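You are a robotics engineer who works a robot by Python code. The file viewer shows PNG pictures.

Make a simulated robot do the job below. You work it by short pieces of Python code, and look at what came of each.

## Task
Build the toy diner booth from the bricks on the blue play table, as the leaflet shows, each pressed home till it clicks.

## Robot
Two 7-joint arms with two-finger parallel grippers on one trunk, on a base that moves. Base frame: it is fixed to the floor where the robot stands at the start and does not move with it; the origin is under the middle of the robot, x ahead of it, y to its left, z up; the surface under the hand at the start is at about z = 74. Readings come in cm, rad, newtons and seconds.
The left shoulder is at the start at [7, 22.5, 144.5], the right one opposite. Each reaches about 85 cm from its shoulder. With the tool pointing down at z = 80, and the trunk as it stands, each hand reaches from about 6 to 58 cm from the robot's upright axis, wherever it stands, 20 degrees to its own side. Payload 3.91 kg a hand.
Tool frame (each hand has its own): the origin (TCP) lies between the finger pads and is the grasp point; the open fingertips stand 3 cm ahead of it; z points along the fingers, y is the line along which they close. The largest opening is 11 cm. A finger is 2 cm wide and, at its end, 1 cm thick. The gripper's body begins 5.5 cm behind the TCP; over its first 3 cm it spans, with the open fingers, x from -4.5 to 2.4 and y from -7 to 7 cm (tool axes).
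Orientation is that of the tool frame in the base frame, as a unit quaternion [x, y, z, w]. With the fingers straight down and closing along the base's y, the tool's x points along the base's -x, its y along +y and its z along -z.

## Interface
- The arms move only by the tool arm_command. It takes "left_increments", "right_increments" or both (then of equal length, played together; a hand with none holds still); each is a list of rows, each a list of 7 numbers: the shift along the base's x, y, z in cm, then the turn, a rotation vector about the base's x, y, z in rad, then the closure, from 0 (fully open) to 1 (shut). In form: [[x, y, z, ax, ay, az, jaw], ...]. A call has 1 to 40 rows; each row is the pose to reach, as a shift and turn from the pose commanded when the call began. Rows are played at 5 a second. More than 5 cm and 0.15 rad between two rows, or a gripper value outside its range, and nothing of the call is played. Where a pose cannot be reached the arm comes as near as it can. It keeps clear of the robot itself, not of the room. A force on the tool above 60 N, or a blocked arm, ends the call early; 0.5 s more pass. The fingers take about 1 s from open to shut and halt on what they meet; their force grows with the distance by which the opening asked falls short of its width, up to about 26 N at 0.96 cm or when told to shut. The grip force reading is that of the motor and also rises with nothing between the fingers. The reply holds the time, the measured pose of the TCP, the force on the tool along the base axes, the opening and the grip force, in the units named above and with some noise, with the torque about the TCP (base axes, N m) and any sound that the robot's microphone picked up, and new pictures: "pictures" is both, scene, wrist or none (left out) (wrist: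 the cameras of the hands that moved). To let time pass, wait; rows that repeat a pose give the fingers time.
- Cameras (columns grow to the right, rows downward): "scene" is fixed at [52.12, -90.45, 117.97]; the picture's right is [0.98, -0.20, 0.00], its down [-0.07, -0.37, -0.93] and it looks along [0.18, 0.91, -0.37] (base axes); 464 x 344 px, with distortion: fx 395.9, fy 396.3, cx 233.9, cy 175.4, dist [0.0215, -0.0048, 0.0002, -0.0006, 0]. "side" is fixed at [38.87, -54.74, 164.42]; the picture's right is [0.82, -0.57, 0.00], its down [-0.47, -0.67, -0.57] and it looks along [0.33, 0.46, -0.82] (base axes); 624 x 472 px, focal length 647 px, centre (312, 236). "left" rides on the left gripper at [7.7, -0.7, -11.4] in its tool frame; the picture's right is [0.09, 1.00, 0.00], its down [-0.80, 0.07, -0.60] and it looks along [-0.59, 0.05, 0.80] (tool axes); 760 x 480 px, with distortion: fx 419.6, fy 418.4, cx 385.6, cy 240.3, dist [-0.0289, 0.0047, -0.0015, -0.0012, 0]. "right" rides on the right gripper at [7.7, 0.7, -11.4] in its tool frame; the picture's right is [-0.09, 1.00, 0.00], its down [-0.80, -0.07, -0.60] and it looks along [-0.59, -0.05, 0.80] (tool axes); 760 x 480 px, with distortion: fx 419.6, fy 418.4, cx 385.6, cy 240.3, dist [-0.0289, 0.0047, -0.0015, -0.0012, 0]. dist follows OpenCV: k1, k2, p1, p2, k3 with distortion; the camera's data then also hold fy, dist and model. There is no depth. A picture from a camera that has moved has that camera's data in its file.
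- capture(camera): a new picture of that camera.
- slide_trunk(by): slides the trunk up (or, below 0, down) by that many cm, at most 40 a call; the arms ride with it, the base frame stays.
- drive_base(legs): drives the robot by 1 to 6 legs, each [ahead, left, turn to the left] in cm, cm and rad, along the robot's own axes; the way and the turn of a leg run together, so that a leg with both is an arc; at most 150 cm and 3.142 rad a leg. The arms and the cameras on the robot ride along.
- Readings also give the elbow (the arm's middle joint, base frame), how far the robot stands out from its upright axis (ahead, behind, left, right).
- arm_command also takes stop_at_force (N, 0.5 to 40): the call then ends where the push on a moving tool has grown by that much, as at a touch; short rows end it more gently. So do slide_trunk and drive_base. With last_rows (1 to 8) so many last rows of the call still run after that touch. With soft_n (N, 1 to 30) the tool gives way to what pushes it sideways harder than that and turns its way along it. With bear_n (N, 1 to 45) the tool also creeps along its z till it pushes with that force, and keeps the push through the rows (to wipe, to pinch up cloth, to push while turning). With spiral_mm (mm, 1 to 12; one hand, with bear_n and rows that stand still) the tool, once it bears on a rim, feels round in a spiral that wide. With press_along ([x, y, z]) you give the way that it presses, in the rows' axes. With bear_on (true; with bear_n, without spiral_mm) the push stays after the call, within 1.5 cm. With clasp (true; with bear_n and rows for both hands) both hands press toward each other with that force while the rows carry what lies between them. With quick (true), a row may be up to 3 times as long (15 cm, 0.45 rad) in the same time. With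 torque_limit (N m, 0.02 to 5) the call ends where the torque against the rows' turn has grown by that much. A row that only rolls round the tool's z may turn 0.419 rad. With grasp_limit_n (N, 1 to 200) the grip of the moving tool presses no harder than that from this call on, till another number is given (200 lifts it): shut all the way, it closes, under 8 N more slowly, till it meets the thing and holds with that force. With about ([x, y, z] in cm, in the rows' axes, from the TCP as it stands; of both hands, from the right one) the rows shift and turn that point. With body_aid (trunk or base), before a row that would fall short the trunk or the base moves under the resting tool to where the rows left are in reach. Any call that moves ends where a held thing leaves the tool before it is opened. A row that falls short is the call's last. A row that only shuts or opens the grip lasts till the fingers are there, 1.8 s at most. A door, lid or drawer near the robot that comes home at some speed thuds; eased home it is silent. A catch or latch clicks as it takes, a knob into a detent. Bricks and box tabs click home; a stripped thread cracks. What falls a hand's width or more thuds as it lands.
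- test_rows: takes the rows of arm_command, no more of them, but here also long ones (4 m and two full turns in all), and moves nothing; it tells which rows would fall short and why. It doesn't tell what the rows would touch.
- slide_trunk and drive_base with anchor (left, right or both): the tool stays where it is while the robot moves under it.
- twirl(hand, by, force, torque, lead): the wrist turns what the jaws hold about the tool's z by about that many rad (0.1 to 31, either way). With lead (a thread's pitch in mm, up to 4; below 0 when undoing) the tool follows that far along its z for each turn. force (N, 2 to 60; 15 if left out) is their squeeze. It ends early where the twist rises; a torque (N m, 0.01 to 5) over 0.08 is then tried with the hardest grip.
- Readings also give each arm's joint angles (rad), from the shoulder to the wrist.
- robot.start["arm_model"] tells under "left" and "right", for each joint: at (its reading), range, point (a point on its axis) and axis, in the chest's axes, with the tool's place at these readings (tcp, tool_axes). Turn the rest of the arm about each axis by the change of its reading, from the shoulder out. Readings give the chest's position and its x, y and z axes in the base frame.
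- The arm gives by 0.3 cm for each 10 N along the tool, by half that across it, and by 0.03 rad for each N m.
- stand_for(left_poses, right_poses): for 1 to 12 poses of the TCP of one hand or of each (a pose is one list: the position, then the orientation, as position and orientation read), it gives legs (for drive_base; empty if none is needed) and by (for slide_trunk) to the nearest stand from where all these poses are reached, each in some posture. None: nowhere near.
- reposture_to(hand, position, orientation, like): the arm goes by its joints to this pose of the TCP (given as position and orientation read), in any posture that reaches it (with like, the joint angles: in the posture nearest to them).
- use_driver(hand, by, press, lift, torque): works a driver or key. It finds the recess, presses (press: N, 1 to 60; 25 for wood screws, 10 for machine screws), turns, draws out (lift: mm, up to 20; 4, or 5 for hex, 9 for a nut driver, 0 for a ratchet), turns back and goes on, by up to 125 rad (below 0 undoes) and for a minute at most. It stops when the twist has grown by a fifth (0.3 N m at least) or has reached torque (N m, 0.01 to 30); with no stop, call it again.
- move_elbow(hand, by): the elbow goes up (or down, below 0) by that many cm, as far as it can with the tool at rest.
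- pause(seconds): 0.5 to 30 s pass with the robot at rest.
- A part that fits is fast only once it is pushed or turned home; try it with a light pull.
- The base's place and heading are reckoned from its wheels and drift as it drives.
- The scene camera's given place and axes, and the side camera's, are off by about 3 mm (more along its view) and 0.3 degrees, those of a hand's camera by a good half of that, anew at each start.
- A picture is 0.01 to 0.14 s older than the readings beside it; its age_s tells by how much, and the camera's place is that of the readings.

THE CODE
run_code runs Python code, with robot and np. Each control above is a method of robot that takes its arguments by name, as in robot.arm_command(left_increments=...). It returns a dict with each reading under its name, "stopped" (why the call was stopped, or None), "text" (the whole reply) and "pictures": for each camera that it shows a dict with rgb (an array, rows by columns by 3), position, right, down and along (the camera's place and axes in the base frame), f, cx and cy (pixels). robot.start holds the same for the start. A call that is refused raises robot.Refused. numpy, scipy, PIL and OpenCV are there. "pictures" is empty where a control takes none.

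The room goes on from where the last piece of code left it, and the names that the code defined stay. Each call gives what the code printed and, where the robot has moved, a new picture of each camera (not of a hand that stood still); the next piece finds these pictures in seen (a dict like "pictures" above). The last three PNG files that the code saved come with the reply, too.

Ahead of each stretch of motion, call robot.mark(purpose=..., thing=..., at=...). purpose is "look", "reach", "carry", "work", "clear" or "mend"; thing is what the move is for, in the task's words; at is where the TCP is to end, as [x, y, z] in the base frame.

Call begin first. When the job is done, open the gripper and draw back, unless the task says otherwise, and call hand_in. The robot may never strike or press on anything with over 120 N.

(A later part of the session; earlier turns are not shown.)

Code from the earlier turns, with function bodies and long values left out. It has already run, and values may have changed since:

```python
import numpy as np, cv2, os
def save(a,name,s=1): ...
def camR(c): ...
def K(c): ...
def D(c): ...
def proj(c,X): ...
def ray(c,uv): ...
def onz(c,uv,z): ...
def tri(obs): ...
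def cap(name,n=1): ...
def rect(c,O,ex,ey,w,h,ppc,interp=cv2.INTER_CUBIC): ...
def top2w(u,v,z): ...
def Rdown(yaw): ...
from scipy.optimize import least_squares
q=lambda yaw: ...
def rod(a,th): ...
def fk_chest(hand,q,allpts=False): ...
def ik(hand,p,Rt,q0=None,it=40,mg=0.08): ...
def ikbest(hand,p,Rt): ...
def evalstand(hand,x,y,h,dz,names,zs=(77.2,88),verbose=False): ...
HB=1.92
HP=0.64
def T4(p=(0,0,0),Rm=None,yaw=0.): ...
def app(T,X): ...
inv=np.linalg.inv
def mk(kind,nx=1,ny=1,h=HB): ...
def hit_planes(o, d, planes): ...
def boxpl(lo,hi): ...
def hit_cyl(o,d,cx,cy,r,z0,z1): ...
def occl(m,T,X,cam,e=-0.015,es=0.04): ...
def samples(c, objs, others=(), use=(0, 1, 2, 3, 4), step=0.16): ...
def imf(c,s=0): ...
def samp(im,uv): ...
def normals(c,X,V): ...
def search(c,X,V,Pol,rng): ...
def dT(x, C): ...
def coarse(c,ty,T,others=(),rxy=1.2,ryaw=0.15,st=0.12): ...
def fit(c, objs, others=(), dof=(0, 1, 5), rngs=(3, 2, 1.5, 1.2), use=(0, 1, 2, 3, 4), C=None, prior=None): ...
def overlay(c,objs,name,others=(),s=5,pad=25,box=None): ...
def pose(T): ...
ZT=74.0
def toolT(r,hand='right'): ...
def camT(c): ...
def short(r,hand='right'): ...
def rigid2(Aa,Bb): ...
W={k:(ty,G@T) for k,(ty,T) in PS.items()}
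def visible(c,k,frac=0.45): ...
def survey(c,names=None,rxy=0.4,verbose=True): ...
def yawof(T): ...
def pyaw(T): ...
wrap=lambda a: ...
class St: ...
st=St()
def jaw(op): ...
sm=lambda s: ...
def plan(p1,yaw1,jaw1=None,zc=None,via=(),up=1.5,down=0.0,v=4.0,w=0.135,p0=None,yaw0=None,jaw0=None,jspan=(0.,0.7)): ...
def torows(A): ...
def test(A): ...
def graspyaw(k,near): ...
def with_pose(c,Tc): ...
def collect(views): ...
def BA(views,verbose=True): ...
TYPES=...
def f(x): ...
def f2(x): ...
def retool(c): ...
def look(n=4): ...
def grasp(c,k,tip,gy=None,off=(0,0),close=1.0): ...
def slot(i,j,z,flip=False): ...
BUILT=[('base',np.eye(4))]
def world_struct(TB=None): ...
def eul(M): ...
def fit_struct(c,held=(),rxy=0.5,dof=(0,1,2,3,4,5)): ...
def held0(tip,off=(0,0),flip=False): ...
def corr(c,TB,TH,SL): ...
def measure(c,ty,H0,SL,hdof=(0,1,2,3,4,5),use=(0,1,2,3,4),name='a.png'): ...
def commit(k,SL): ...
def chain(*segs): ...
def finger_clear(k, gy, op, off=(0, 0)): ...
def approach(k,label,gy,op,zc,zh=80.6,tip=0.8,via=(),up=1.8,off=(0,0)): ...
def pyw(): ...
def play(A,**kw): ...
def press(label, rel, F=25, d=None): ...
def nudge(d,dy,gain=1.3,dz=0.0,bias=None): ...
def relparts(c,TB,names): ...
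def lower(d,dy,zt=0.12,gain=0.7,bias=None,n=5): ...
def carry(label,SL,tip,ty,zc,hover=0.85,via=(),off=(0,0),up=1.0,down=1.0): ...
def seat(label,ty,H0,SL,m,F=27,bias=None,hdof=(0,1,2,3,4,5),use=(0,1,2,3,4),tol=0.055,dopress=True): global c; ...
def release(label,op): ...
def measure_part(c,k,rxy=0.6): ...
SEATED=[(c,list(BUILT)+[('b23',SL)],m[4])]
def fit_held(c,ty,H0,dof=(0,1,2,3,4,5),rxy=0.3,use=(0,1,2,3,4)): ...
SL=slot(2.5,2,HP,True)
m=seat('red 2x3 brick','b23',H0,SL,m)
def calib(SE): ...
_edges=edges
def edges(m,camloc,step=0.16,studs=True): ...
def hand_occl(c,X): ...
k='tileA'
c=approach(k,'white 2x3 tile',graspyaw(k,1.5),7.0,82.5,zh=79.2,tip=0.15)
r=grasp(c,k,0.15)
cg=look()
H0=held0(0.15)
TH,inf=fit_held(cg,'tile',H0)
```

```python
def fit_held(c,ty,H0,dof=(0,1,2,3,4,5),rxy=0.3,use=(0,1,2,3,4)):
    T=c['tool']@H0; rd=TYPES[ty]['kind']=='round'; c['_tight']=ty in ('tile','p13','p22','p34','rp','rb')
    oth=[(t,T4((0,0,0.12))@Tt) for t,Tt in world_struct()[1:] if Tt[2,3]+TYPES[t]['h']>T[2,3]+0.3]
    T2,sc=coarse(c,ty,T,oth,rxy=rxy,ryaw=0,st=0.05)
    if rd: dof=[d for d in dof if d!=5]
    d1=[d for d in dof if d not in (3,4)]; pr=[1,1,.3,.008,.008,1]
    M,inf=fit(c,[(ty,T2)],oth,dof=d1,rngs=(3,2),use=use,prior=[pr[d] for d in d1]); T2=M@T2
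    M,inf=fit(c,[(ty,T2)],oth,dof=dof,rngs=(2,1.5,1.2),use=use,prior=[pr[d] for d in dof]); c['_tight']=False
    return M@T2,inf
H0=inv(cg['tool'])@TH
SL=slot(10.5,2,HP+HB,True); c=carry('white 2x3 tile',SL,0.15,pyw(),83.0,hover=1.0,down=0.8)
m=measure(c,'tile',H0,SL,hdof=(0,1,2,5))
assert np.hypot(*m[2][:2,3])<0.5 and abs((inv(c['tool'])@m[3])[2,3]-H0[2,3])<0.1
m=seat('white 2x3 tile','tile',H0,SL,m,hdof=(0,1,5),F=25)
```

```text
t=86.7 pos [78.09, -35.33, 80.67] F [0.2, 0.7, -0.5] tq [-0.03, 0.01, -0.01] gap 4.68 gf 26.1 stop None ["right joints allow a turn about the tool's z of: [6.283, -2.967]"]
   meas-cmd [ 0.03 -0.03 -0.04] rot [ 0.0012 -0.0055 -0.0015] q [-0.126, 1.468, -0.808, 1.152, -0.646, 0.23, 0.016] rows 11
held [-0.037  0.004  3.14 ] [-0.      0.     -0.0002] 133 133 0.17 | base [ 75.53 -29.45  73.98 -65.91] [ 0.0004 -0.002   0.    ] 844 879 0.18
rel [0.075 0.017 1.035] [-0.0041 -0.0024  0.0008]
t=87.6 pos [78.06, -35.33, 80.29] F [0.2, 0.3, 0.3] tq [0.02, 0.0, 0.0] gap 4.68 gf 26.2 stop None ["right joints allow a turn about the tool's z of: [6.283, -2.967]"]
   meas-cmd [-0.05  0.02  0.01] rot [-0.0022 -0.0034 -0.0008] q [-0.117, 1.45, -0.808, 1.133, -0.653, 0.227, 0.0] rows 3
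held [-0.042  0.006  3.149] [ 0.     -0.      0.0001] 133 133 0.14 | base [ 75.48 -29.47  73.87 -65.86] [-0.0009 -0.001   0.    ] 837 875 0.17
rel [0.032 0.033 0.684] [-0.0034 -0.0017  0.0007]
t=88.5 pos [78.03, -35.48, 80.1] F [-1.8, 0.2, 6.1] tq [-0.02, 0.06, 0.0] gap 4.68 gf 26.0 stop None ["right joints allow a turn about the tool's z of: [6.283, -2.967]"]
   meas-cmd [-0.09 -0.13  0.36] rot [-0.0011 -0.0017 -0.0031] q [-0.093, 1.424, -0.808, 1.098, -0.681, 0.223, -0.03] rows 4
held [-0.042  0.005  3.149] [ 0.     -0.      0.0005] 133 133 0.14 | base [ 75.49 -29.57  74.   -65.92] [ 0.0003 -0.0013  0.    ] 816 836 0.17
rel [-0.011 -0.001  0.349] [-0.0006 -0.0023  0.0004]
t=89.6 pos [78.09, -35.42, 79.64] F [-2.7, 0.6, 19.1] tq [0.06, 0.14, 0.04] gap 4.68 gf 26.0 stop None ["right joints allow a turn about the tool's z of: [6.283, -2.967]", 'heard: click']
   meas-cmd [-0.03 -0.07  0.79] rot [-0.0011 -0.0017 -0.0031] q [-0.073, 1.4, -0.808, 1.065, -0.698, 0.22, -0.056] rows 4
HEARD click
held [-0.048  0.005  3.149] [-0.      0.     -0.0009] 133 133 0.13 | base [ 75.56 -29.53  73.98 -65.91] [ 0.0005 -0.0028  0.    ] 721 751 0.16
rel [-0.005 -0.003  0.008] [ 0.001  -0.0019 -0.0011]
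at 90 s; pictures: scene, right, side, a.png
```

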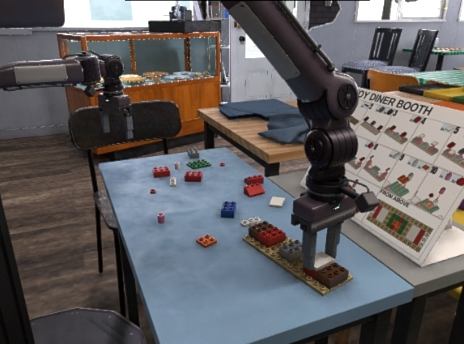

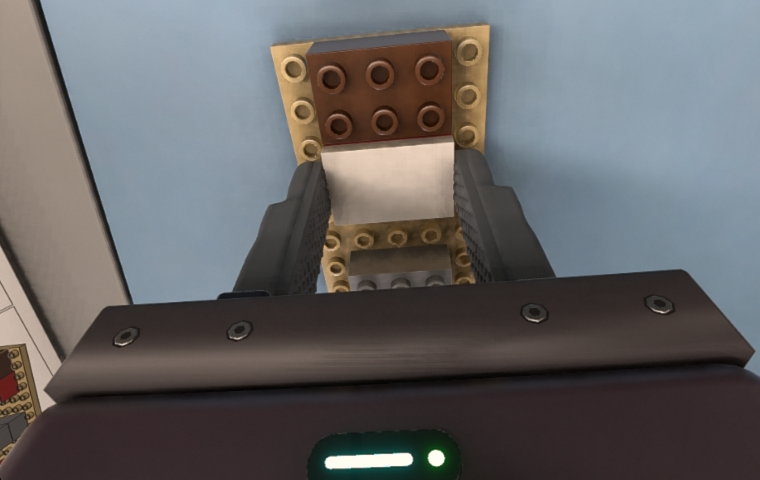

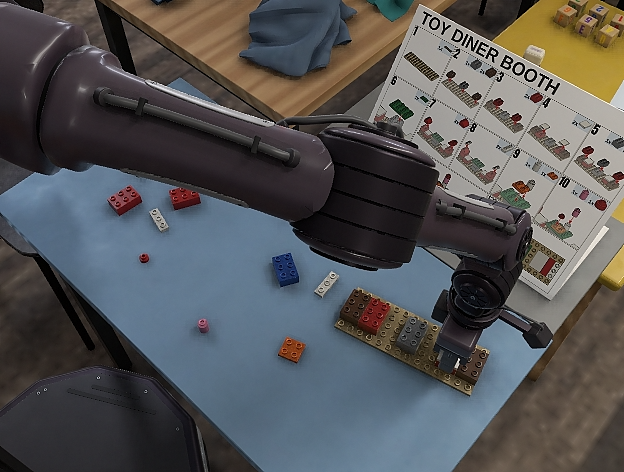

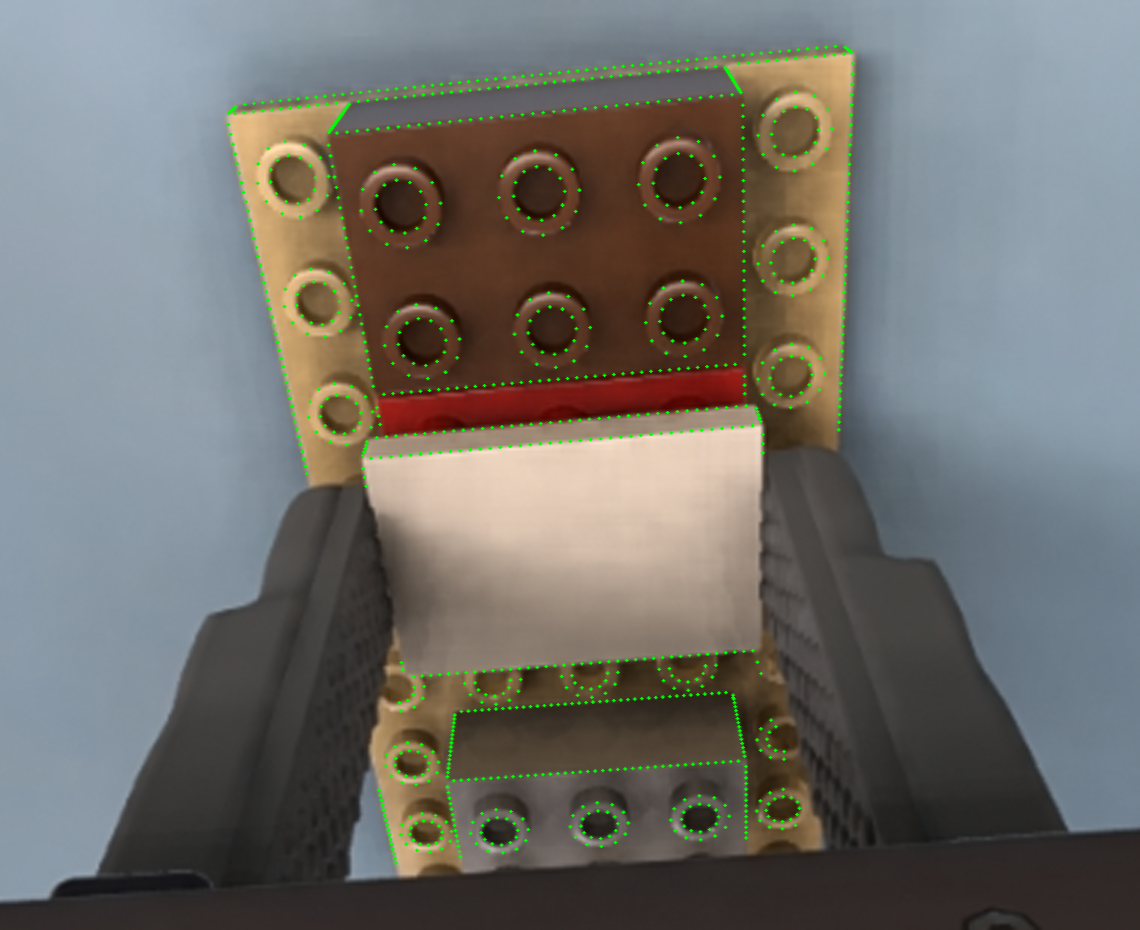

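```python
commit('tileA',SL); BIAS=np.array([0.0,0,0.0])
def inhand(ty,tip,off=(0,0),flip=False,name=None):
    cg=look(); H=held0(tip,off,flip); TH,inf=fit_held(cg,ty,H); Hh=inv(cg['tool'])@TH
    print('in hand',np.round(Hh[:3,3],3),eul(inv(H)@Hh),pose(TH),inf['n'],inf['N'],inf['med'])
    if name: overlay(cg,[(ty,TH)],name,s=6)
    assert np.linalg.norm(Hh[:3,3]-H[:3,3])<0.35
    return Hh
release('white 2x3 tile',7.0)
k='tileB'; c=approach(k,'white 2x3 tile',graspyaw(k,2.0),7.0,83.0,zh=79.2,tip=0.17,up=1.2)
r=grasp(c,k,0.17); assert 4.4<r['right_finger_gap']<4.9
H0=inhand('tile',0.17)
SL=slot(2.5,2,HP+HB,True); c=carry('white 2x3 tile',SL,0.17,pyw(),83.0,hover=0.95,down=0.8)
m=measure(c,'tile',H0,SL,hdof=(0,1,2,5))
assert np.hypot(*m[2][:2,3])<0.5 and abs((inv(c['tool'])@m[3])[2,3]-H0[2,3])<0.1
m=seat('white 2x3 tile','tile',H0,SL,m,hdof=(0,1,5),F=25)
```

```text
t=90.5 pos [78.06, -35.37, 79.63] F [-0.4, -0.6, -0.5] tq [0.02, 0.02, 0.02] gap 6.97 gf 0.0 stop None ["right joints allow a turn about the tool's z of: [6.283, -2.967]"]
   meas-cmd [-0.06 -0.02 -0.03] rot [-0.0017  0.0011 -0.0031] q [-0.091, 1.419, -0.806, 1.096, -0.681, 0.218, -0.031] rows 2
finger clearance (3.03, 'slopeB')
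t=93.2 pos [79.79, -5.47, 79.18] F [-0.6, 0.5, -0.8] tq [0.01, -0.01, 0.0] gap 6.97 gf 0.0 stop None ["right joints allow a turn about the tool's z of: [6.283, -2.793]"]
   meas-cmd [ 0.04  0.07 -0.02] rot [ 0.0005  0.0019 -0.0022] q [0.469, 0.963, -0.817, 1.166, -1.114, -0.389, -0.511] rows 11
tileB at [ 80.04  -5.42  74.   -27.66] moved [ 0.29  0.12  0.   -0.02] score 0.80 131 133 0.16 free z [ 80.02  -5.41  73.95 -27.67] 0.11
shift [ 0.27  0.08 -2.01] dyaw 0.003
t=95.5 pos [79.92, -5.41, 77.2] F [-0.7, 0.4, 0.6] tq [0.04, 0.03, 0.01] gap 4.65 gf 25.9 stop None ["right joints allow a turn about the tool's z of: [6.283, -2.793]"]
   meas-cmd [-0.11  0.03  0.02] rot [-0.0024 -0.0015  0.0013] q [0.48, 0.918, -0.843, 1.079, -1.066, -0.386, -0.572] rows 5
in hand [-9.500e-02  1.000e-03  3.245e+00] [-0.0014 -0.0001 -0.0032] [ 79.85  -5.37  74.   152.38] 133 133 0.13
t=98.0 pos [72.98, -23.75, 80.76] F [-0.2, -0.5, -0.1] tq [-0.01, 0.01, 0.03] gap 4.65 gf 25.6 stop None ["right joints allow a turn about the tool's z of: [2.793, -3.142]"]
   meas-cmd [ 0.03 -0.06  0.08] rot [-0.0017  0.0011 -0.0029] q [-0.154, 1.494, -0.735, 1.539, -0.681, -0.054, 0.246] rows 11
held [-7.200e-02  2.000e-03  3.203e+00] [-0.      0.      0.0019] 131 133 0.16 | base [ 75.55 -29.56  74.   -65.92] [-0.0054 -0.0041  0.    ] 699 725 0.16
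rel [-0.015 -0.01   1.015] [ 0.0021 -0.0058 -0.0051]
t=99.0 pos [72.93, -23.61, 80.14] F [-1.1, -0.3, 7.4] tq [0.0, 0.04, 0.07] gap 4.65 gf 26.1 stop None ["right joints allow a turn about the tool's z of: [2.793, -3.142]"]
   meas-cmd [-0.02  0.09  0.31] rot [-0.0017  0.0011 -0.006 ] q [-0.145, 1.466, -0.735, 1.515, -0.689, -0.065, 0.225] rows 4
held [-9.400e-02  3.000e-03  3.245e+00] [-0.      0.      0.0025] 133 133 0.26 | base [ 75.52 -29.39  74.03 -65.95] [-0.0045 -0.0026  0.    ] 714 740 0.15
rel [-0.012 -0.001  0.327] [ 0.0016 -0.0029 -0.0036]
t=100.0 pos [72.99, -23.7, 79.7] F [-2.3, -1.4, 18.0] tq [0.02, 0.14, 0.05] gap 4.65 gf 25.4 stop None ["right joints allow a turn about the tool's z of: [6.283, -3.142]", 'heard: click']
   meas-cmd [ 0.04 -0.    0.71] rot [-0.0034  0.0022 -0.0049] q [-0.134, 1.443, -0.731, 1.491, -0.7, -0.065, 0.206] rows 4
HEARD click
held [-0.1    0.005  3.245] [-0.      0.      0.0026] 132 133 0.24 | base [ 75.56 -29.48  73.96 -65.97] [-0.0051 -0.0032  0.    ] 724 753 0.16
rel [-0.008 -0.    -0.007] [ 0.0023 -0.0037 -0.0021]
at 100 s; pictures: scene, right, side, a.png
```

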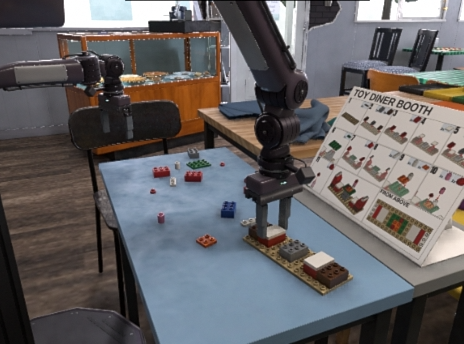

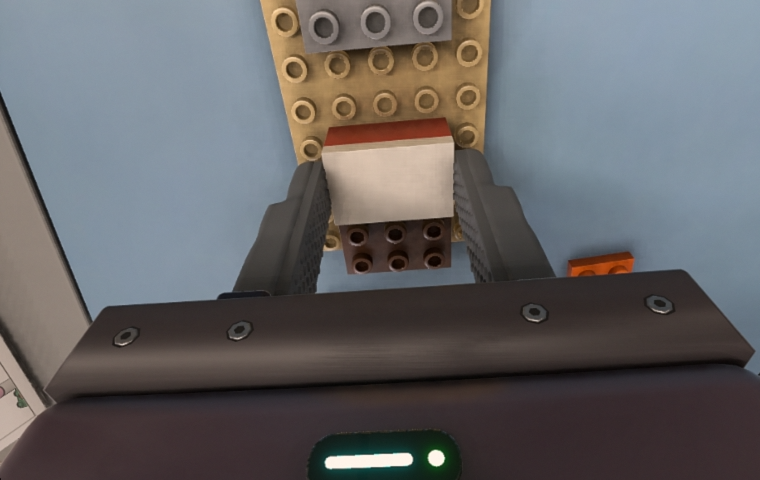

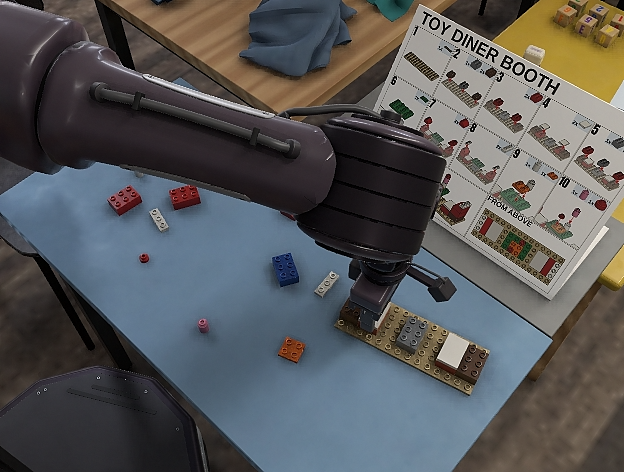

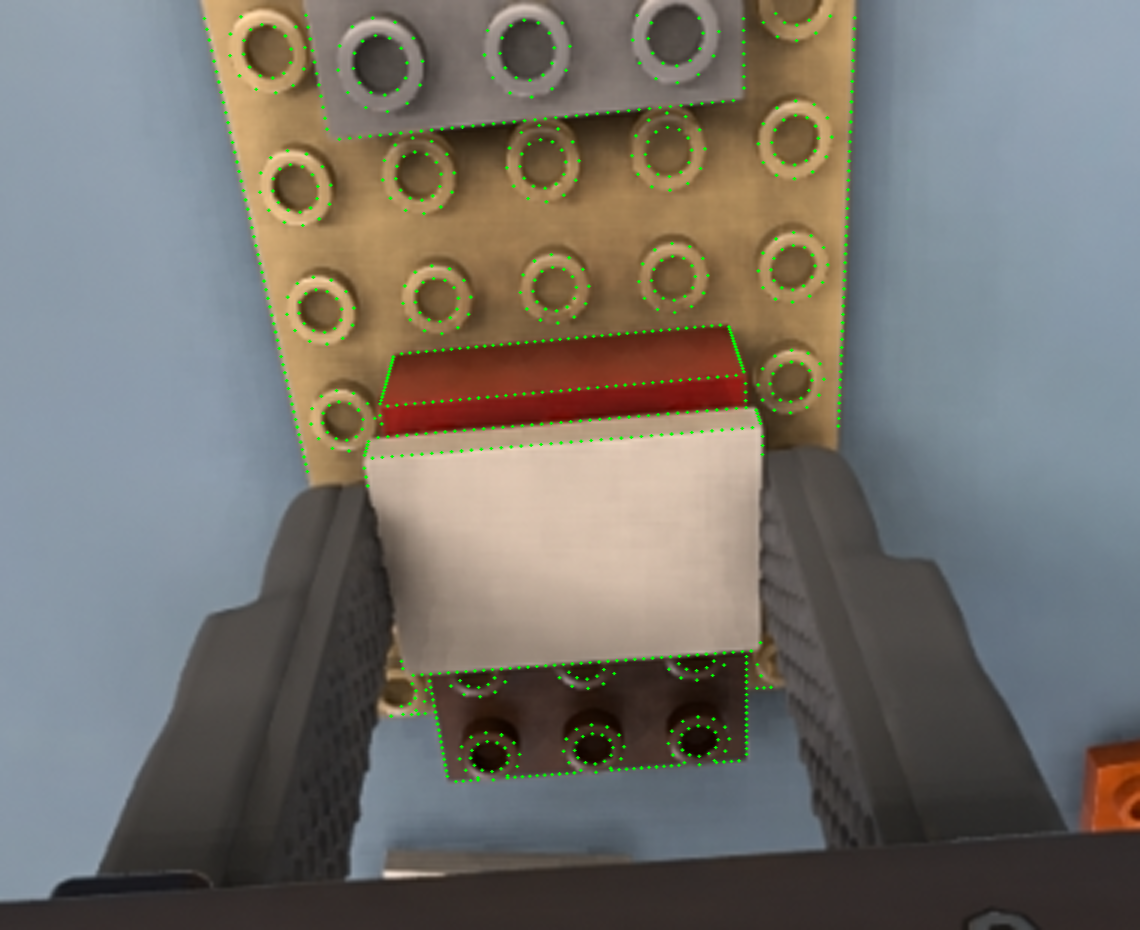

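```python
commit('tileB',SL)
def slide_in(m,zt=0.55):
    # down past the neighbour's top edge first, then in toward it
    global c
    d,dy,rel,TH,TB=m; Rz=T4(yaw=st.yaw)[:3,:3]; dl=Rz.T@d; p0=st.p.copy(); dz=dl[2]+zt
    play([np.r_[p0+Rz@[dl[0]*fx,dl[1]*fy,dz*fz],st.yaw+dy*fy,st.jaw] for fx,fy,fz in ((0,.5,.5),(0.1,.9,.93),(0.6,.9,.97),(0.92,.9,1))],check=False)
    c=look()
release('white 2x3 tile',7.0)
k='redB'; c=approach(k,'red 2x3 brick',graspyaw(k,1.5),7.0,83.0,up=1.2)
r=grasp(c,k,0.75); assert 4.4<r['right_finger_gap']<4.9
H0=inhand('b23',0.75)
SL=slot(12.5,2,HP+HB,True); c=carry('red 2x3 brick',slot(12.5+0.25/1.6,2,HP+HB,True),0.8,pyw(),84.0,hover=1.0,down=0.8)
m=measure(c,'b23',H0,SL); assert np.hypot(*m[2][:2,3])<0.6 and m[2][0,3]<-0.05
slide_in(m); m=measure(c,'b23',H0,SL,name=None)
m=seat('red 2x3 brick','b23',H0,SL,m,F=26)
```

```text
t=101.0 pos [73.0, -23.74, 79.68] F [-0.5, -0.1, 0.2] tq [0.06, 0.0, 0.01] gap 6.98 gf 0.0 stop None ["right joints allow a turn about the tool's z of: [2.793, -3.142]"]
   meas-cmd [ 0.05 -0.04 -0.04] rot [-0.005   0.0033 -0.006 ] q [-0.141, 1.454, -0.735, 1.504, -0.693, -0.066, 0.216] rows 2
finger clearance (0.0, 'w13A')
Traceback (most recent call last):
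  File "code45", line 10, in <module>
    k='redB'; c=approach(k,'red 2x3 brick',graspyaw(k,1.5),7.0,83.0,up=1.2)
                ~~~~~~~~^^^^^^^^^^^^^^^^^^^^^^^^^^^^^^^^^^^^^^^^^^^^^^^^^^^
  File "code28", line 18, in approach
    T=W[k][1]; fc=finger_clear(k,gy,op,off); print('finger clearance',fc); assert fc[0]>0.4
                                                                                  ^^^^^^^^^
AssertionError
at 101 s; pictures: scene, right, side
```

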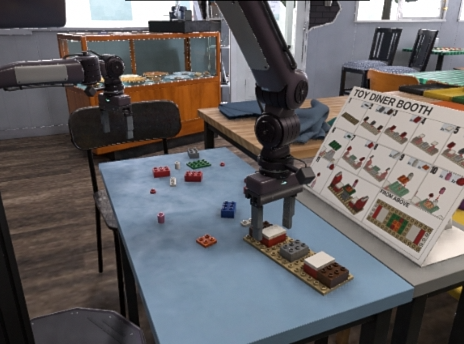

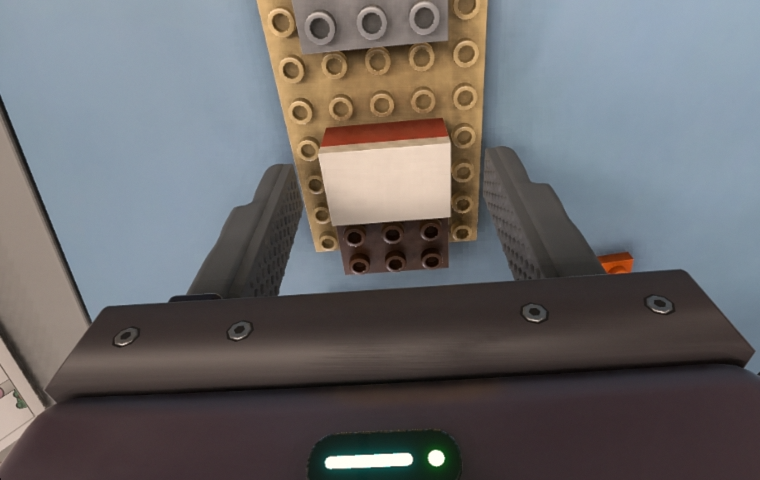

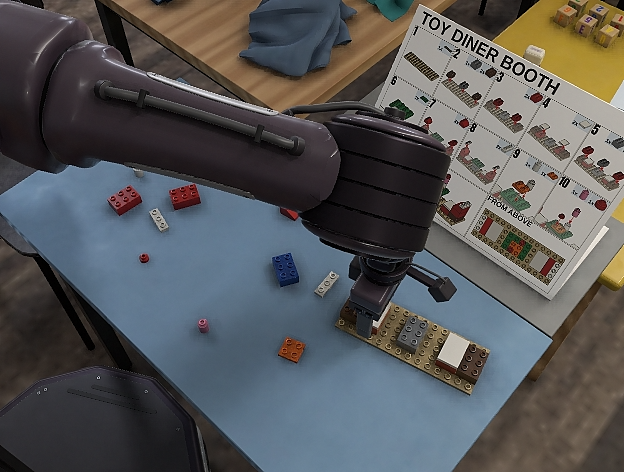

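```python
k='redB'; c=approach(k,'red 2x3 brick',graspyaw(k,1.5),5.9,83.0,up=1.6)
r=grasp(c,k,0.75); assert 4.4<r['right_finger_gap']<4.9
H0=inhand('b23',0.75)
SL=slot(12.5,2,HP+HB,True); c=carry('red 2x3 brick',slot(12.5+0.25/1.6,2,HP+HB,True),0.8,pyw(),84.0,hover=1.0,down=0.8)
m=measure(c,'b23',H0,SL); assert np.hypot(*m[2][:2,3])<0.6 and m[2][0,3]<-0.05
slide_in(m); m=measure(c,'b23',H0,SL,name=None)
m=seat('red 2x3 brick','b23',H0,SL,m,F=26)
```

```text
finger clearance (0.39, 'w13A')
Traceback (most recent call last):
  File "code46", line 2, in <module>
    k='redB'; c=approach(k,'red 2x3 brick',graspyaw(k,1.5),5.9,83.0,up=1.6)
                ~~~~~~~~^^^^^^^^^^^^^^^^^^^^^^^^^^^^^^^^^^^^^^^^^^^^^^^^^^^
  File "code28", line 18, in approach
    T=W[k][1]; fc=finger_clear(k,gy,op,off); print('finger clearance',fc); assert fc[0]>0.4
                                                                                  ^^^^^^^^^
AssertionError
at 101 s; pictures: none, as the robot has not moved
```

```python
def finger_clear(k,gy,op,off=(0,0)):
    Tt=T4(W[k][1][:3,3]+Rdown(gy)@np.r_[off,0],Rdown(gy)); pts=app(Tt,[(x,s*(op/2+t),0) for x in (-1.1,0,1.1) for s in (1,-1) for t in (0,0.6,1.25)]); best=(99,'')
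    for kk,(ty,T) in W.items():
        if kk==k: continue
        q=np.abs(app(inv(T),pts)[:,:2])-[TYPES[ty]['a'],TYPES[ty]['b']]; best=min(best,(round(float(np.linalg.norm(np.maximum(q,0),axis=1).min()),2),kk))
    return best
k='redB'; c=approach(k,'red 2x3 brick',graspyaw(k,1.5),5.9,83.0,up=1.6)
r=grasp(c,k,0.75); assert 4.4<r['right_finger_gap']<4.9
H0=inhand('b23',0.75)
SL=slot(12.5,2,HP+HB,True); c=carry('red 2x3 brick',slot(12.5+0.25/1.6,2,HP+HB,True),0.8,pyw(),84.0,hover=1.0,down=0.8)
m=measure(c,'b23',H0,SL); assert np.hypot(*m[2][:2,3])<0.6 and m[2][0,3]<-0.05
slide_in(m); m=measure(c,'b23',H0,SL,name=None)
m=seat('red 2x3 brick','b23',H0,SL,m,F=26)
```

```text
finger clearance (0.74, 'w13A')
t=104.9 pos [61.0, 14.32, 80.44] F [-0.2, -0.6, -0.2] tq [-0.01, 0.01, -0.01] gap 5.88 gf 0.1 stop None ["right joints allow a turn about the tool's z of: [4.538, -5.236]"]
   meas-cmd [ 0.05  0.04 -0.16] rot [-0.0052  0.0036  0.0006] q [0.586, 0.607, -1.056, 1.471, -1.292, -0.728, 1.518] rows 14
redB at [  61.13   14.19   74.   -106.  ] moved [ 0.18 -0.09  0.    0.14] score 0.71 277 293 0.32 free z [  61.16   14.27   73.82 -106.02] 0.17
shift [ 0.17 -0.02 -2.74] dyaw 0.003
t=107.1 pos [61.13, 14.2, 77.8] F [0.0, -0.8, 2.3] tq [-0.01, -0.07, -0.02] gap 4.64 gf 26.4 stop None ["right joints allow a turn about the tool's z of: [4.189, -5.061]"]
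   meas-cmd [ 0.   -0.07 -0.02] rot [-0.004   0.002  -0.0035] q [0.581, 0.586, -1.105, 1.384, -1.178, -0.714, 1.429] rows 5
in hand [-0.144  0.011  3.888] [0.0008 0.0005 0.0015] [61.2  14.3  73.91 73.89] 246 259 0.23
t=112.0 pos [79.43, -38.45, 81.51] F [-0.2, 0.3, -0.1] tq [0.02, -0.02, 0.01] gap 4.64 gf 25.5 stop None ["right joints allow a turn about the tool's z of: [3.142, -2.967]"]
   meas-cmd [-0.14  0.02  0.15] rot [-0.0006  0.0028 -0.0062] q [0.209, 1.454, -1.182, 1.007, -0.639, 0.347, -0.021] rows 20
held [-0.118  0.016  3.856] [ 0.003  -0.0002  0.0022] 248 258 0.19 | base [ 75.61 -29.42  74.03 -66.01] [-0.0058 -0.0024 -0.    ] 455 459 0.17
rel [-0.179  0.103  0.943] [ 0.0065 -0.006  -0.0038]
t=113.1 pos [79.59, -38.34, 81.0] F [0.2, 0.8, 0.3] tq [0.02, -0.01, 0.0] gap 4.64 gf 26.3 stop None ["right joints allow a turn about the tool's z of: [6.283, -2.967]"]
   meas-cmd [ 0.03 -0.06 -0.  ] rot [-0.0017  0.0011 -0.0025] q [0.216, 1.44, -1.18, 0.995, -0.646, 0.342, -0.035] rows 4
held [-0.12   0.019  3.858] [ 0.0043 -0.0006  0.0025] 247 257 0.18 | base [ 75.68 -29.48  73.96 -66.03] [-0.0043 -0.0059  0.    ] 450 457 0.19
rel [ 0.01  -0.013  0.578] [ 0.0112 -0.0069  0.0057]
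t=114.0 pos [79.6, -38.3, 80.8] F [-0.9, 0.9, 3.5] tq [-0.01, -0.01, 0.0] gap 4.64 gf 25.6 stop None ["right joints allow a turn about the tool's z of: [6.283, -3.142]"]
   meas-cmd [0.04 0.   0.23] rot [-0.0017  0.0011  0.0009] q [0.218, 1.428, -1.182, 0.976, -0.649, 0.346, -0.044] rows 4
held [-0.118  0.017  3.856] [ 0.0035 -0.0004  0.0022] 248 257 0.18 | base [ 75.67 -29.43  74.03 -65.85] [-0.0022 -0.0036  0.    ] 417 422 0.14
rel [-0.023  0.013  0.366] [ 0.0086 -0.004   0.002 ]
t=115.0 pos [79.62, -38.39, 80.35] F [-1.8, 2.6, 18.4] tq [0.01, 0.08, 0.02] gap 4.64 gf 26.2 stop None ["right joints allow a turn about the tool's z of: [6.283, -3.142]", 'heard: click']
   meas-cmd [ 0.06 -0.09  0.8 ] rot [-0.0028 -0.0006  0.0009] q [0.227, 1.401, -1.182, 0.937, -0.654, 0.351, -0.061] rows 4
HEARD click
held [-0.125  0.019  3.859] [ 0.0034 -0.0005  0.0021] 247 258 0.19 | base [ 75.67 -29.6   74.03 -65.77] [-0.0039 -0.0026  0.    ] 364 372 0.15
rel [-0.013  0.018 -0.01 ] [ 0.0058 -0.0029  0.    ]
at 115 s; pictures: scene, right, side, a.png
```

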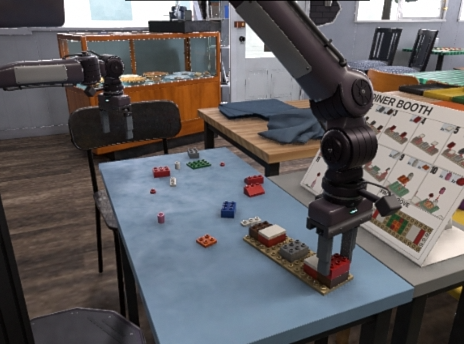

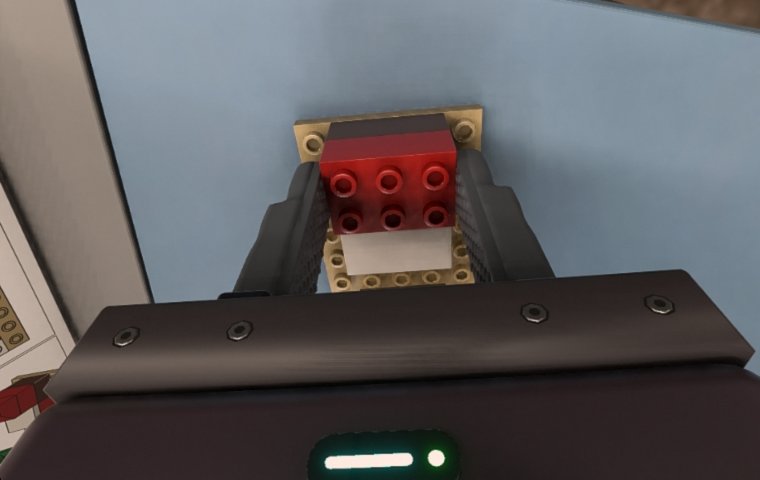

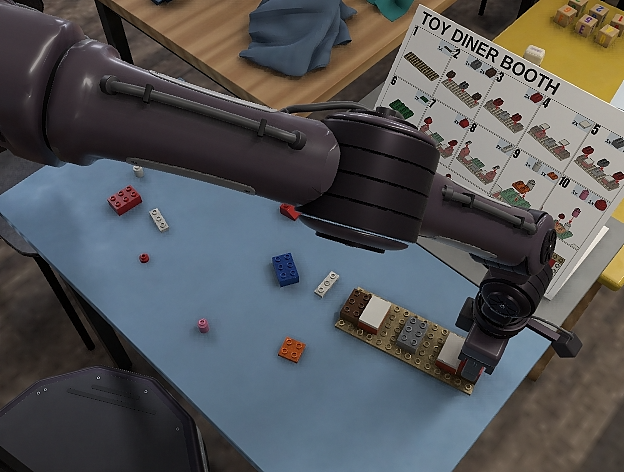

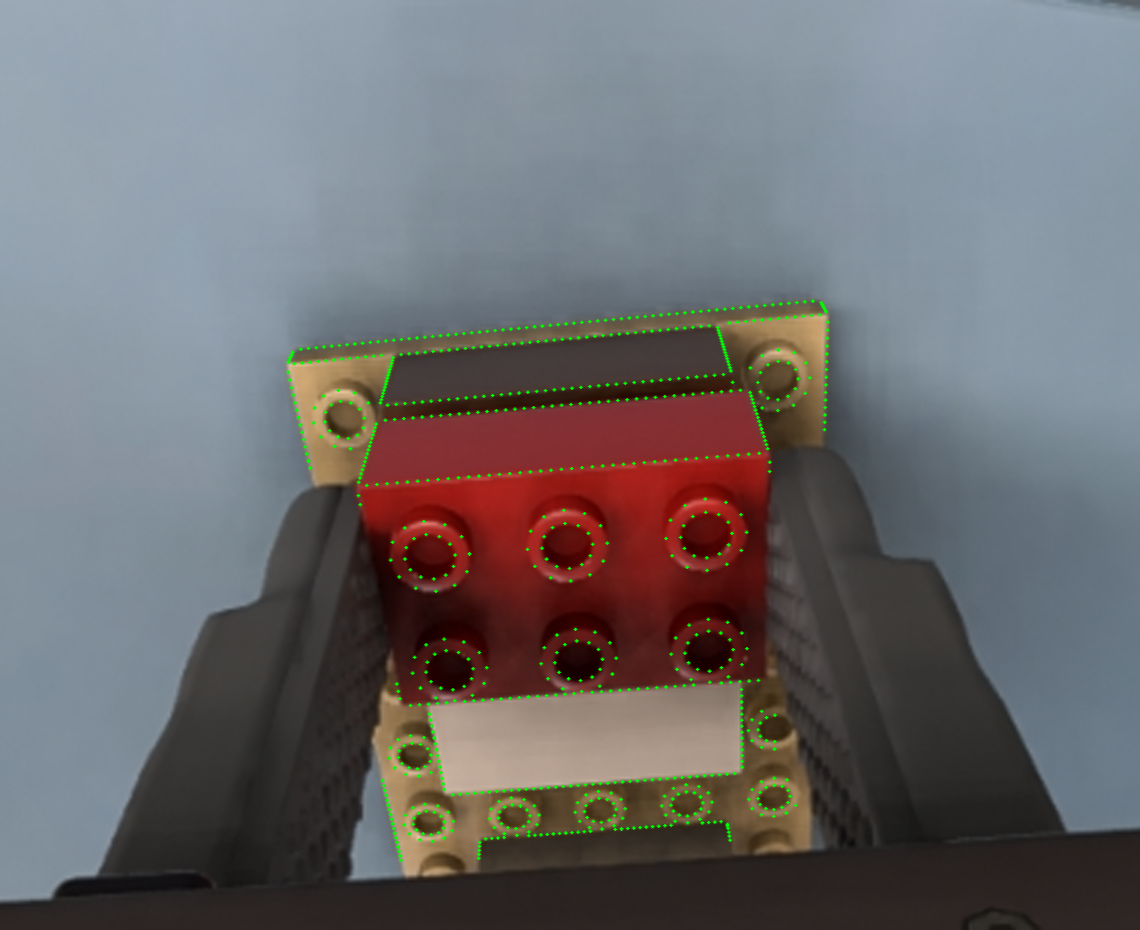

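```python
commit('redB',SL)
def seat(label,ty,H0,SL,m,F=27,bias=None,hdof=(0,1,2,3,4,5),use=(0,1,2,3,4),tol=0.055,dopress=True):
    global c
    b=BIAS if bias is None else np.array(bias); d,dy,rel,TH,TB=m
    err=lambda rel:np.hypot(*(rel[:2,3]-b[:2]))
    def again():
        global c
        c=look(); return measure(c,ty,H0,SL,hdof=hdof,use=use,name=None)
    rd=TYPES[ty]['kind']=='round'
    for it in range(3):
        if err(rel)<tol and (rd or abs(dy)<0.012): break
        zt=max(min(0.62,rel[2,3]-b[2]-0.04),0.5)
        lower(d,0 if rd else dy,zt=zt,gain=0.9,bias=b,n=3 if it==0 else 2); d,dy,rel,TH,TB=again()
    if err(rel)>0.09: print('NOT ALIGNED'); return d,dy,rel,TH,TB
    lower(d,0 if rd else dy,zt=0.16,gain=0.6,bias=b,n=4); d,dy,rel,TH,TB=again()
    if not (err(rel)<0.065 and rel[2,3]-b[2]<0.39): print('NOT ENTERED'); return d,dy,rel,TH,TB
    if dopress:
        r=press(label,rel,F); print('HEARD',r.get('heard')); d,dy,rel,TH,TB=again()
    return d,dy,rel,TH,TB
def measure_part(c,k,rxy=0.6):
    ty,T=W[k]; rd=TYPES[ty]['kind']=='round'; oth=[v for kk,v in W.items() if kk!=k and np.linalg.norm(v[1][:3,3]-T[:3,3])<8]
    T2,sc=coarse(c,ty,T,oth,rxy=rxy,ryaw=0 if rd else 0.04,st=0.08)
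    M,inf=fit(c,[(ty,T2)],oth,dof=(0,1) if rd else (0,1,5)); T3=M@T2
    M,inf2=fit(c,[(ty,T3)],oth,dof=(0,1,2) if rd else (0,1,2,5),rngs=(1.5,1.2)); T4_=M@T3
    print(k,'at',pose(T3),'moved',np.round(pose(T3)-pose(T),2),'score %.2f'%sc,inf['n'],inf['N'],inf['med'],'free z',pose(T4_),inf2['med'])
    assert inf2['med']<0.4 and inf2['n']>0.6*inf2['N']
    if not rd and abs(T4_[2,3]-ZT)<0.3: T3=T4_
    W[k]=(ty,T3); return T3
release('red 2x3 brick',7.0)
k='redA'; c=approach(k,'red 2x3 brick',graspyaw(k,1.5),7.0,84.5,up=1.8)
r=grasp(c,k,0.8); assert 4.4<r['right_finger_gap']<4.9
H0=inhand('b23',0.8)
SL=slot(0.5,2,HP+HB,True); c=carry('red 2x3 brick',slot(0.5-0.25/1.6,2,HP+HB,True),0.8,pyw(),83.5,hover=1.0,down=0.8)
m=measure(c,'b23',H0,SL); assert np.hypot(*m[2][:2,3])<0.6 and m[2][0,3]>0.05
slide_in(m); m=measure(c,'b23',H0,SL,name=None)
m=seat('red 2x3 brick','b23',H0,SL,m,F=26)
```

```text
t=115.9 pos [79.6, -38.37, 80.32] F [0.2, 0.7, -0.3] tq [0.02, 0.03, -0.01] gap 6.93 gf 0.1 stop None ["right joints allow a turn about the tool's z of: [6.283, -3.142]"]
   meas-cmd [ 0.04 -0.07 -0.05] rot [-0.0028 -0.0006  0.0009] q [0.215, 1.417, -1.18, 0.969, -0.644, 0.344, -0.044] rows 2
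finger clearance (2.28, 'wround')
t=120.8 pos [51.96, 19.79, 80.7] F [0.3, -0.7, 0.2] tq [0.01, 0.01, -0.02] gap 6.93 gf 0.1 stop None ["right joints allow a turn about the tool's z of: [4.538, -5.061]"]
   meas-cmd [-0.11 -0.01  0.1 ] rot [-0.0028 -0.0001  0.0041] q [0.887, 0.424, -1.566, 1.494, -1.206, -0.59, 1.553] rows 20
redA at [ 52.29  19.77  74.   -84.19] moved [ 0.22 -0.03  0.    0.37] score 0.68 275 293 0.22 free z [ 52.29  19.8   73.92 -84.21] 0.21
shift [ 0.29 -0.04 -3.  ] dyaw 0.003
t=123.2 pos [52.45, 19.72, 77.71] F [0.9, 0.6, 2.9] tq [-0.04, 0.04, 0.01] gap 4.66 gf 26.7 stop None ["right joints allow a turn about the tool's z of: [4.363, -5.061]"]
   meas-cmd [ 0.12 -0.04  0.09] rot [0.0028 0.0001 0.0011] q [0.852, 0.405, -1.592, 1.403, -1.103, -0.585, 1.456] rows 5
in hand [-0.095  0.008  3.661] [ 0.0001 -0.0015  0.0036] [52.42 19.73 73.99 95.85] 227 257 0.17
t=127.4 pos [71.73, -20.79, 81.3] F [0.4, 0.6, 0.3] tq [-0.03, 0.0, 0.0] gap 4.66 gf 25.9 stop None ["right joints allow a turn about the tool's z of: [2.618, -3.316]"]
   meas-cmd [ 0.11 -0.17 -0.06] rot [ 0.0006 -0.0028 -0.0043] q [0.684, 1.51, -1.599, 1.63, -0.656, -0.098, 0.351] rows 17
held [-0.084  0.015  3.674] [ 0.0027  0.0062 -0.0001] 244 257 0.22 | base [ 75.56 -29.55  74.05 -65.82] [-0.0006 -0.0018  0.    ] 442 445 0.13
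rel [ 0.13  -0.053  1.061] [0.0024 0.0027 0.0006]
t=128.3 pos [71.73, -20.77, 80.76] F [0.9, -0.7, 0.3] tq [0.03, -0.03, -0.04] gap 4.66 gf 25.8 stop None ["right joints allow a turn about the tool's z of: [2.618, -3.316]"]
   meas-cmd [ 0.08  0.02 -0.07] rot [ 0.0034 -0.0022 -0.0038] q [0.677, 1.499, -1.602, 1.618, -0.644, -0.096, 0.349] rows 4
held [-0.085  0.014  3.67 ] [ 0.0022  0.005  -0.0003] 243 257 0.22 | base [ 75.64 -29.55  73.93 -65.88] [ 0.0011 -0.0023 -0.    ] 436 441 0.14
rel [ 0.165 -0.014  0.648] [0.0022 0.0015 0.0009]
t=129.0 pos [71.75, -20.85, 80.83] F [0.9, 0.0, -0.1] tq [0.02, 0.01, 0.0] gap 4.66 gf 26.1 stop None ["right joints allow a turn about the tool's z of: [2.618, -3.316]"]
   meas-cmd [0.03 0.07 0.05] rot [ 0.0034 -0.0022 -0.003 ] q [0.677, 1.499, -1.602, 1.614, -0.644, -0.093, 0.346] rows 3
held [-0.043  0.017  3.642] [ 0.0033  0.0142 -0.0007] 245 255 0.28 | base [ 75.59 -29.53  73.97 -65.86] [ 0.0019 -0.0024 -0.    ] 423 431 0.13
rel [-0.061 -0.04   0.63 ] [0.004  0.0113 0.0001]
t=129.5 pos [71.89, -20.74, 80.89] F [0.0, 0.7, 0.0] tq [0.02, -0.01, -0.02] gap 4.66 gf 26.0 stop None ["right joints allow a turn about the tool's z of: [2.618, -3.316]"]
   meas-cmd [0.22 0.13 0.14] rot [ 0.0034 -0.0022 -0.0012] q [0.677, 1.499, -1.602, 1.616, -0.644, -0.094, 0.347] rows 2
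held [-0.099  0.01   3.69 ] [ 0.0008  0.0042 -0.0011] 245 258 0.23 | base [ 75.68 -29.46  74.   -65.84] [ 0.001  -0.0023  0.    ] 421 428 0.13
rel [ 0.04  -0.051  0.577] [0.0009 0.0013 0.    ]
t=130.3 pos [71.61, -20.83, 80.76] F [0.7, -0.3, 0.5] tq [-0.04, 0.01, 0.02] gap 4.66 gf 25.9 stop None ["right joints allow a turn about the tool's z of: [2.618, -3.316]"]
   meas-cmd [-0.09  0.06  0.02] rot [ 0.0034 -0.0022 -0.0028] q [0.674, 1.497, -1.604, 1.614, -0.641, -0.094, 0.347] rows 2
held [-0.04   0.016  3.636] [ 0.003   0.0137 -0.0006] 243 256 0.26 | base [ 75.55 -29.46  73.97 -65.84] [ 0.0009 -0.0026  0.    ] 426 430 0.13
rel [-0.043  0.048  0.586] [ 0.0029  0.0106 -0.0001]
t=131.3 pos [71.64, -20.88, 80.57] F [-0.5, 0.4, 5.4] tq [0.05, 0.02, 0.02] gap 4.66 gf 26.5 stop None ["right joints allow a turn about the tool's z of: [2.618, -3.316]"]
   meas-cmd [-0.05 -0.04  0.25] rot [ 0.0028  0.0006 -0.0012] q [0.67, 1.491, -1.606, 1.604, -0.634, -0.089, 0.342] rows 4
held [-0.201 -0.012  3.803] [-0.0051 -0.0083 -0.0024] 237 259 0.41 | base [ 75.52 -29.55  74.06 -65.78] [-0.0002 -0.0004  0.    ] 458 465 0.12
rel [ 0.12  -0.011  0.162] [-0.0063 -0.0125 -0.0009]
NOT ENTERED
at 131 s; pictures: scene, right, side, a.png
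```

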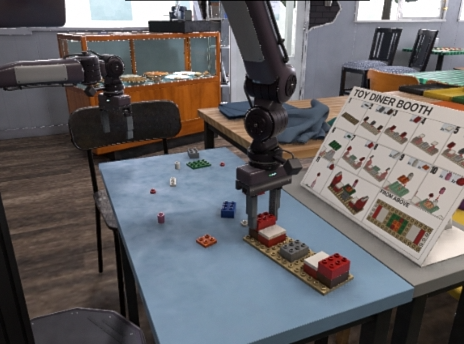

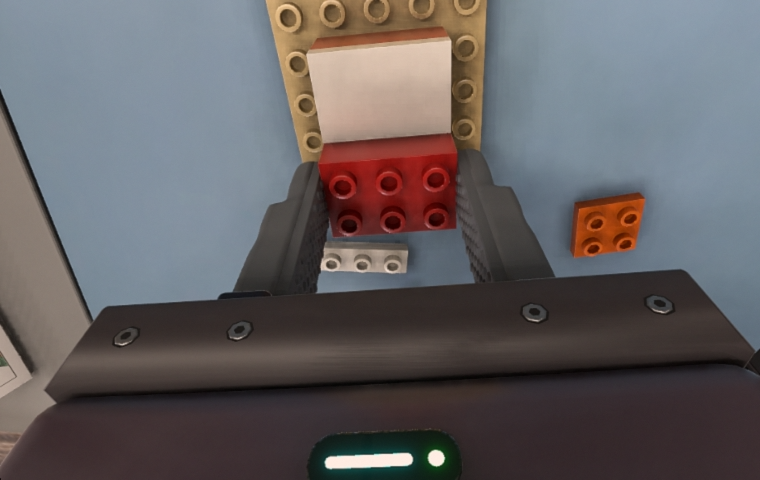

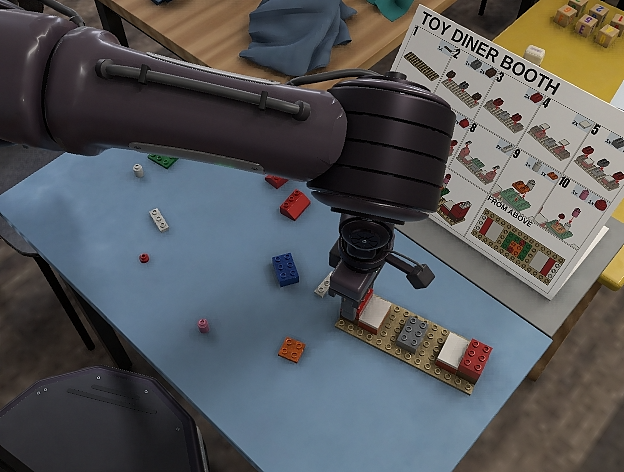

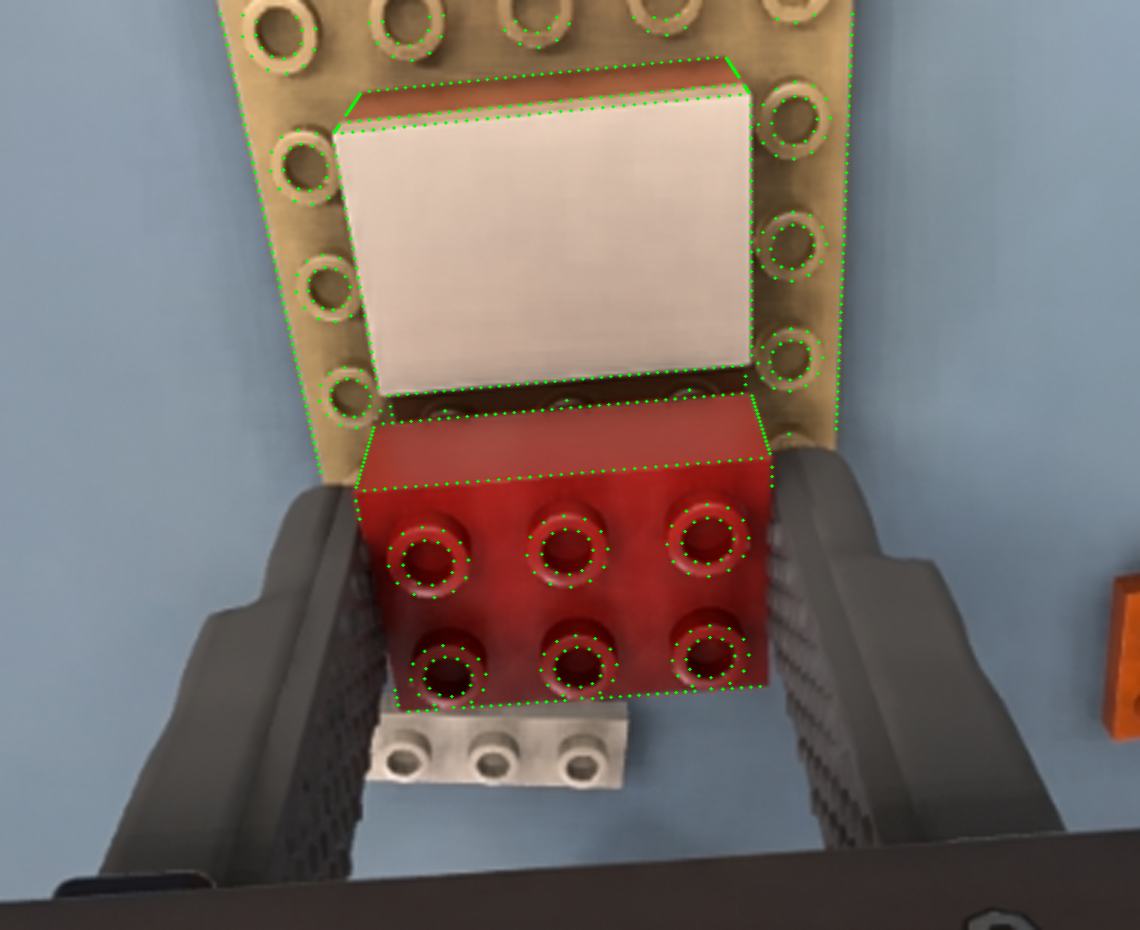

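```python
_measure=measure
def measure(c,ty,H0,SL,hdof=(0,1,2,3,4,5),use=(0,1,2,3,4),name='a.png'):
    if hdof is not None: return _measure(c,ty,H0,SL,hdof,use,name)
    TH=c['tool']@H0; TB,i2=fit_struct(c,[(ty,TH)]); d,dy,rel=corr(c,TB,TH,SL)
    T2,i1=fit_held(c,ty,H0,dof=(0,1,5),rxy=0.1,use=(0,3,4)); sl=(inv(c['tool'])@T2)[:3,3]-H0[:3,3]
    print('slip',np.round(sl[:2],3),i1['med'],'| base',pose(TB),eul(TB@T4(yaw=-pyaw(TB))),i2['n'],i2['med'],'| rel',np.round(rel[:3,3],3),eul(rel))
    if name: overlay(c,world_struct(TB)+[(ty,TH)],name,s=3,box=(200,0,580,310))
    W['base']=('base',T4(np.r_[TB[:2,3],ZT],yaw=pyaw(TB)))
    return d,dy,rel,TH,TB
m=measure(c,'b23',H0,SL,hdof=None,name=None)
if np.hypot(*m[2][:2,3])<0.065 and m[2][2,3]<0.39:
    r=press('red 2x3 brick',m[2],26); print('HEARD',r.get('heard')); c=look(); m=measure(c,'b23',H0,SL,hdof=None,name=None)
```

```text
slip [ 0.005 -0.002] 0.24 | base [ 75.52 -29.55  74.06 -65.77] [-0.0001 -0.0004  0.    ] 427 0.13 | rel [0.013 0.009 0.303] [-0.0012 -0.0042  0.0015]
t=132.4 pos [71.79, -20.79, 80.13] F [-1.5, 0.1, 20.3] tq [-0.04, 0.14, 0.04] gap 4.66 gf 25.6 stop None ["right joints allow a turn about the tool's z of: [2.618, -3.316]", 'heard: click']
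   meas-cmd [0.1  0.05 0.71] rot [-0.0028 -0.0006 -0.0012] q [0.667, 1.473, -1.604, 1.581, -0.635, -0.086, 0.34] rows 4
HEARD click
slip [ 0.003 -0.002] 0.25 | base [ 75.65 -29.5   73.99 -65.76] [-0.0009 -0.0016  0.    ] 429 0.13 | rel [ 0.015  0.004 -0.028] [ 0.0014 -0.0006  0.0012]
at 132 s; pictures: scene, right, side
```

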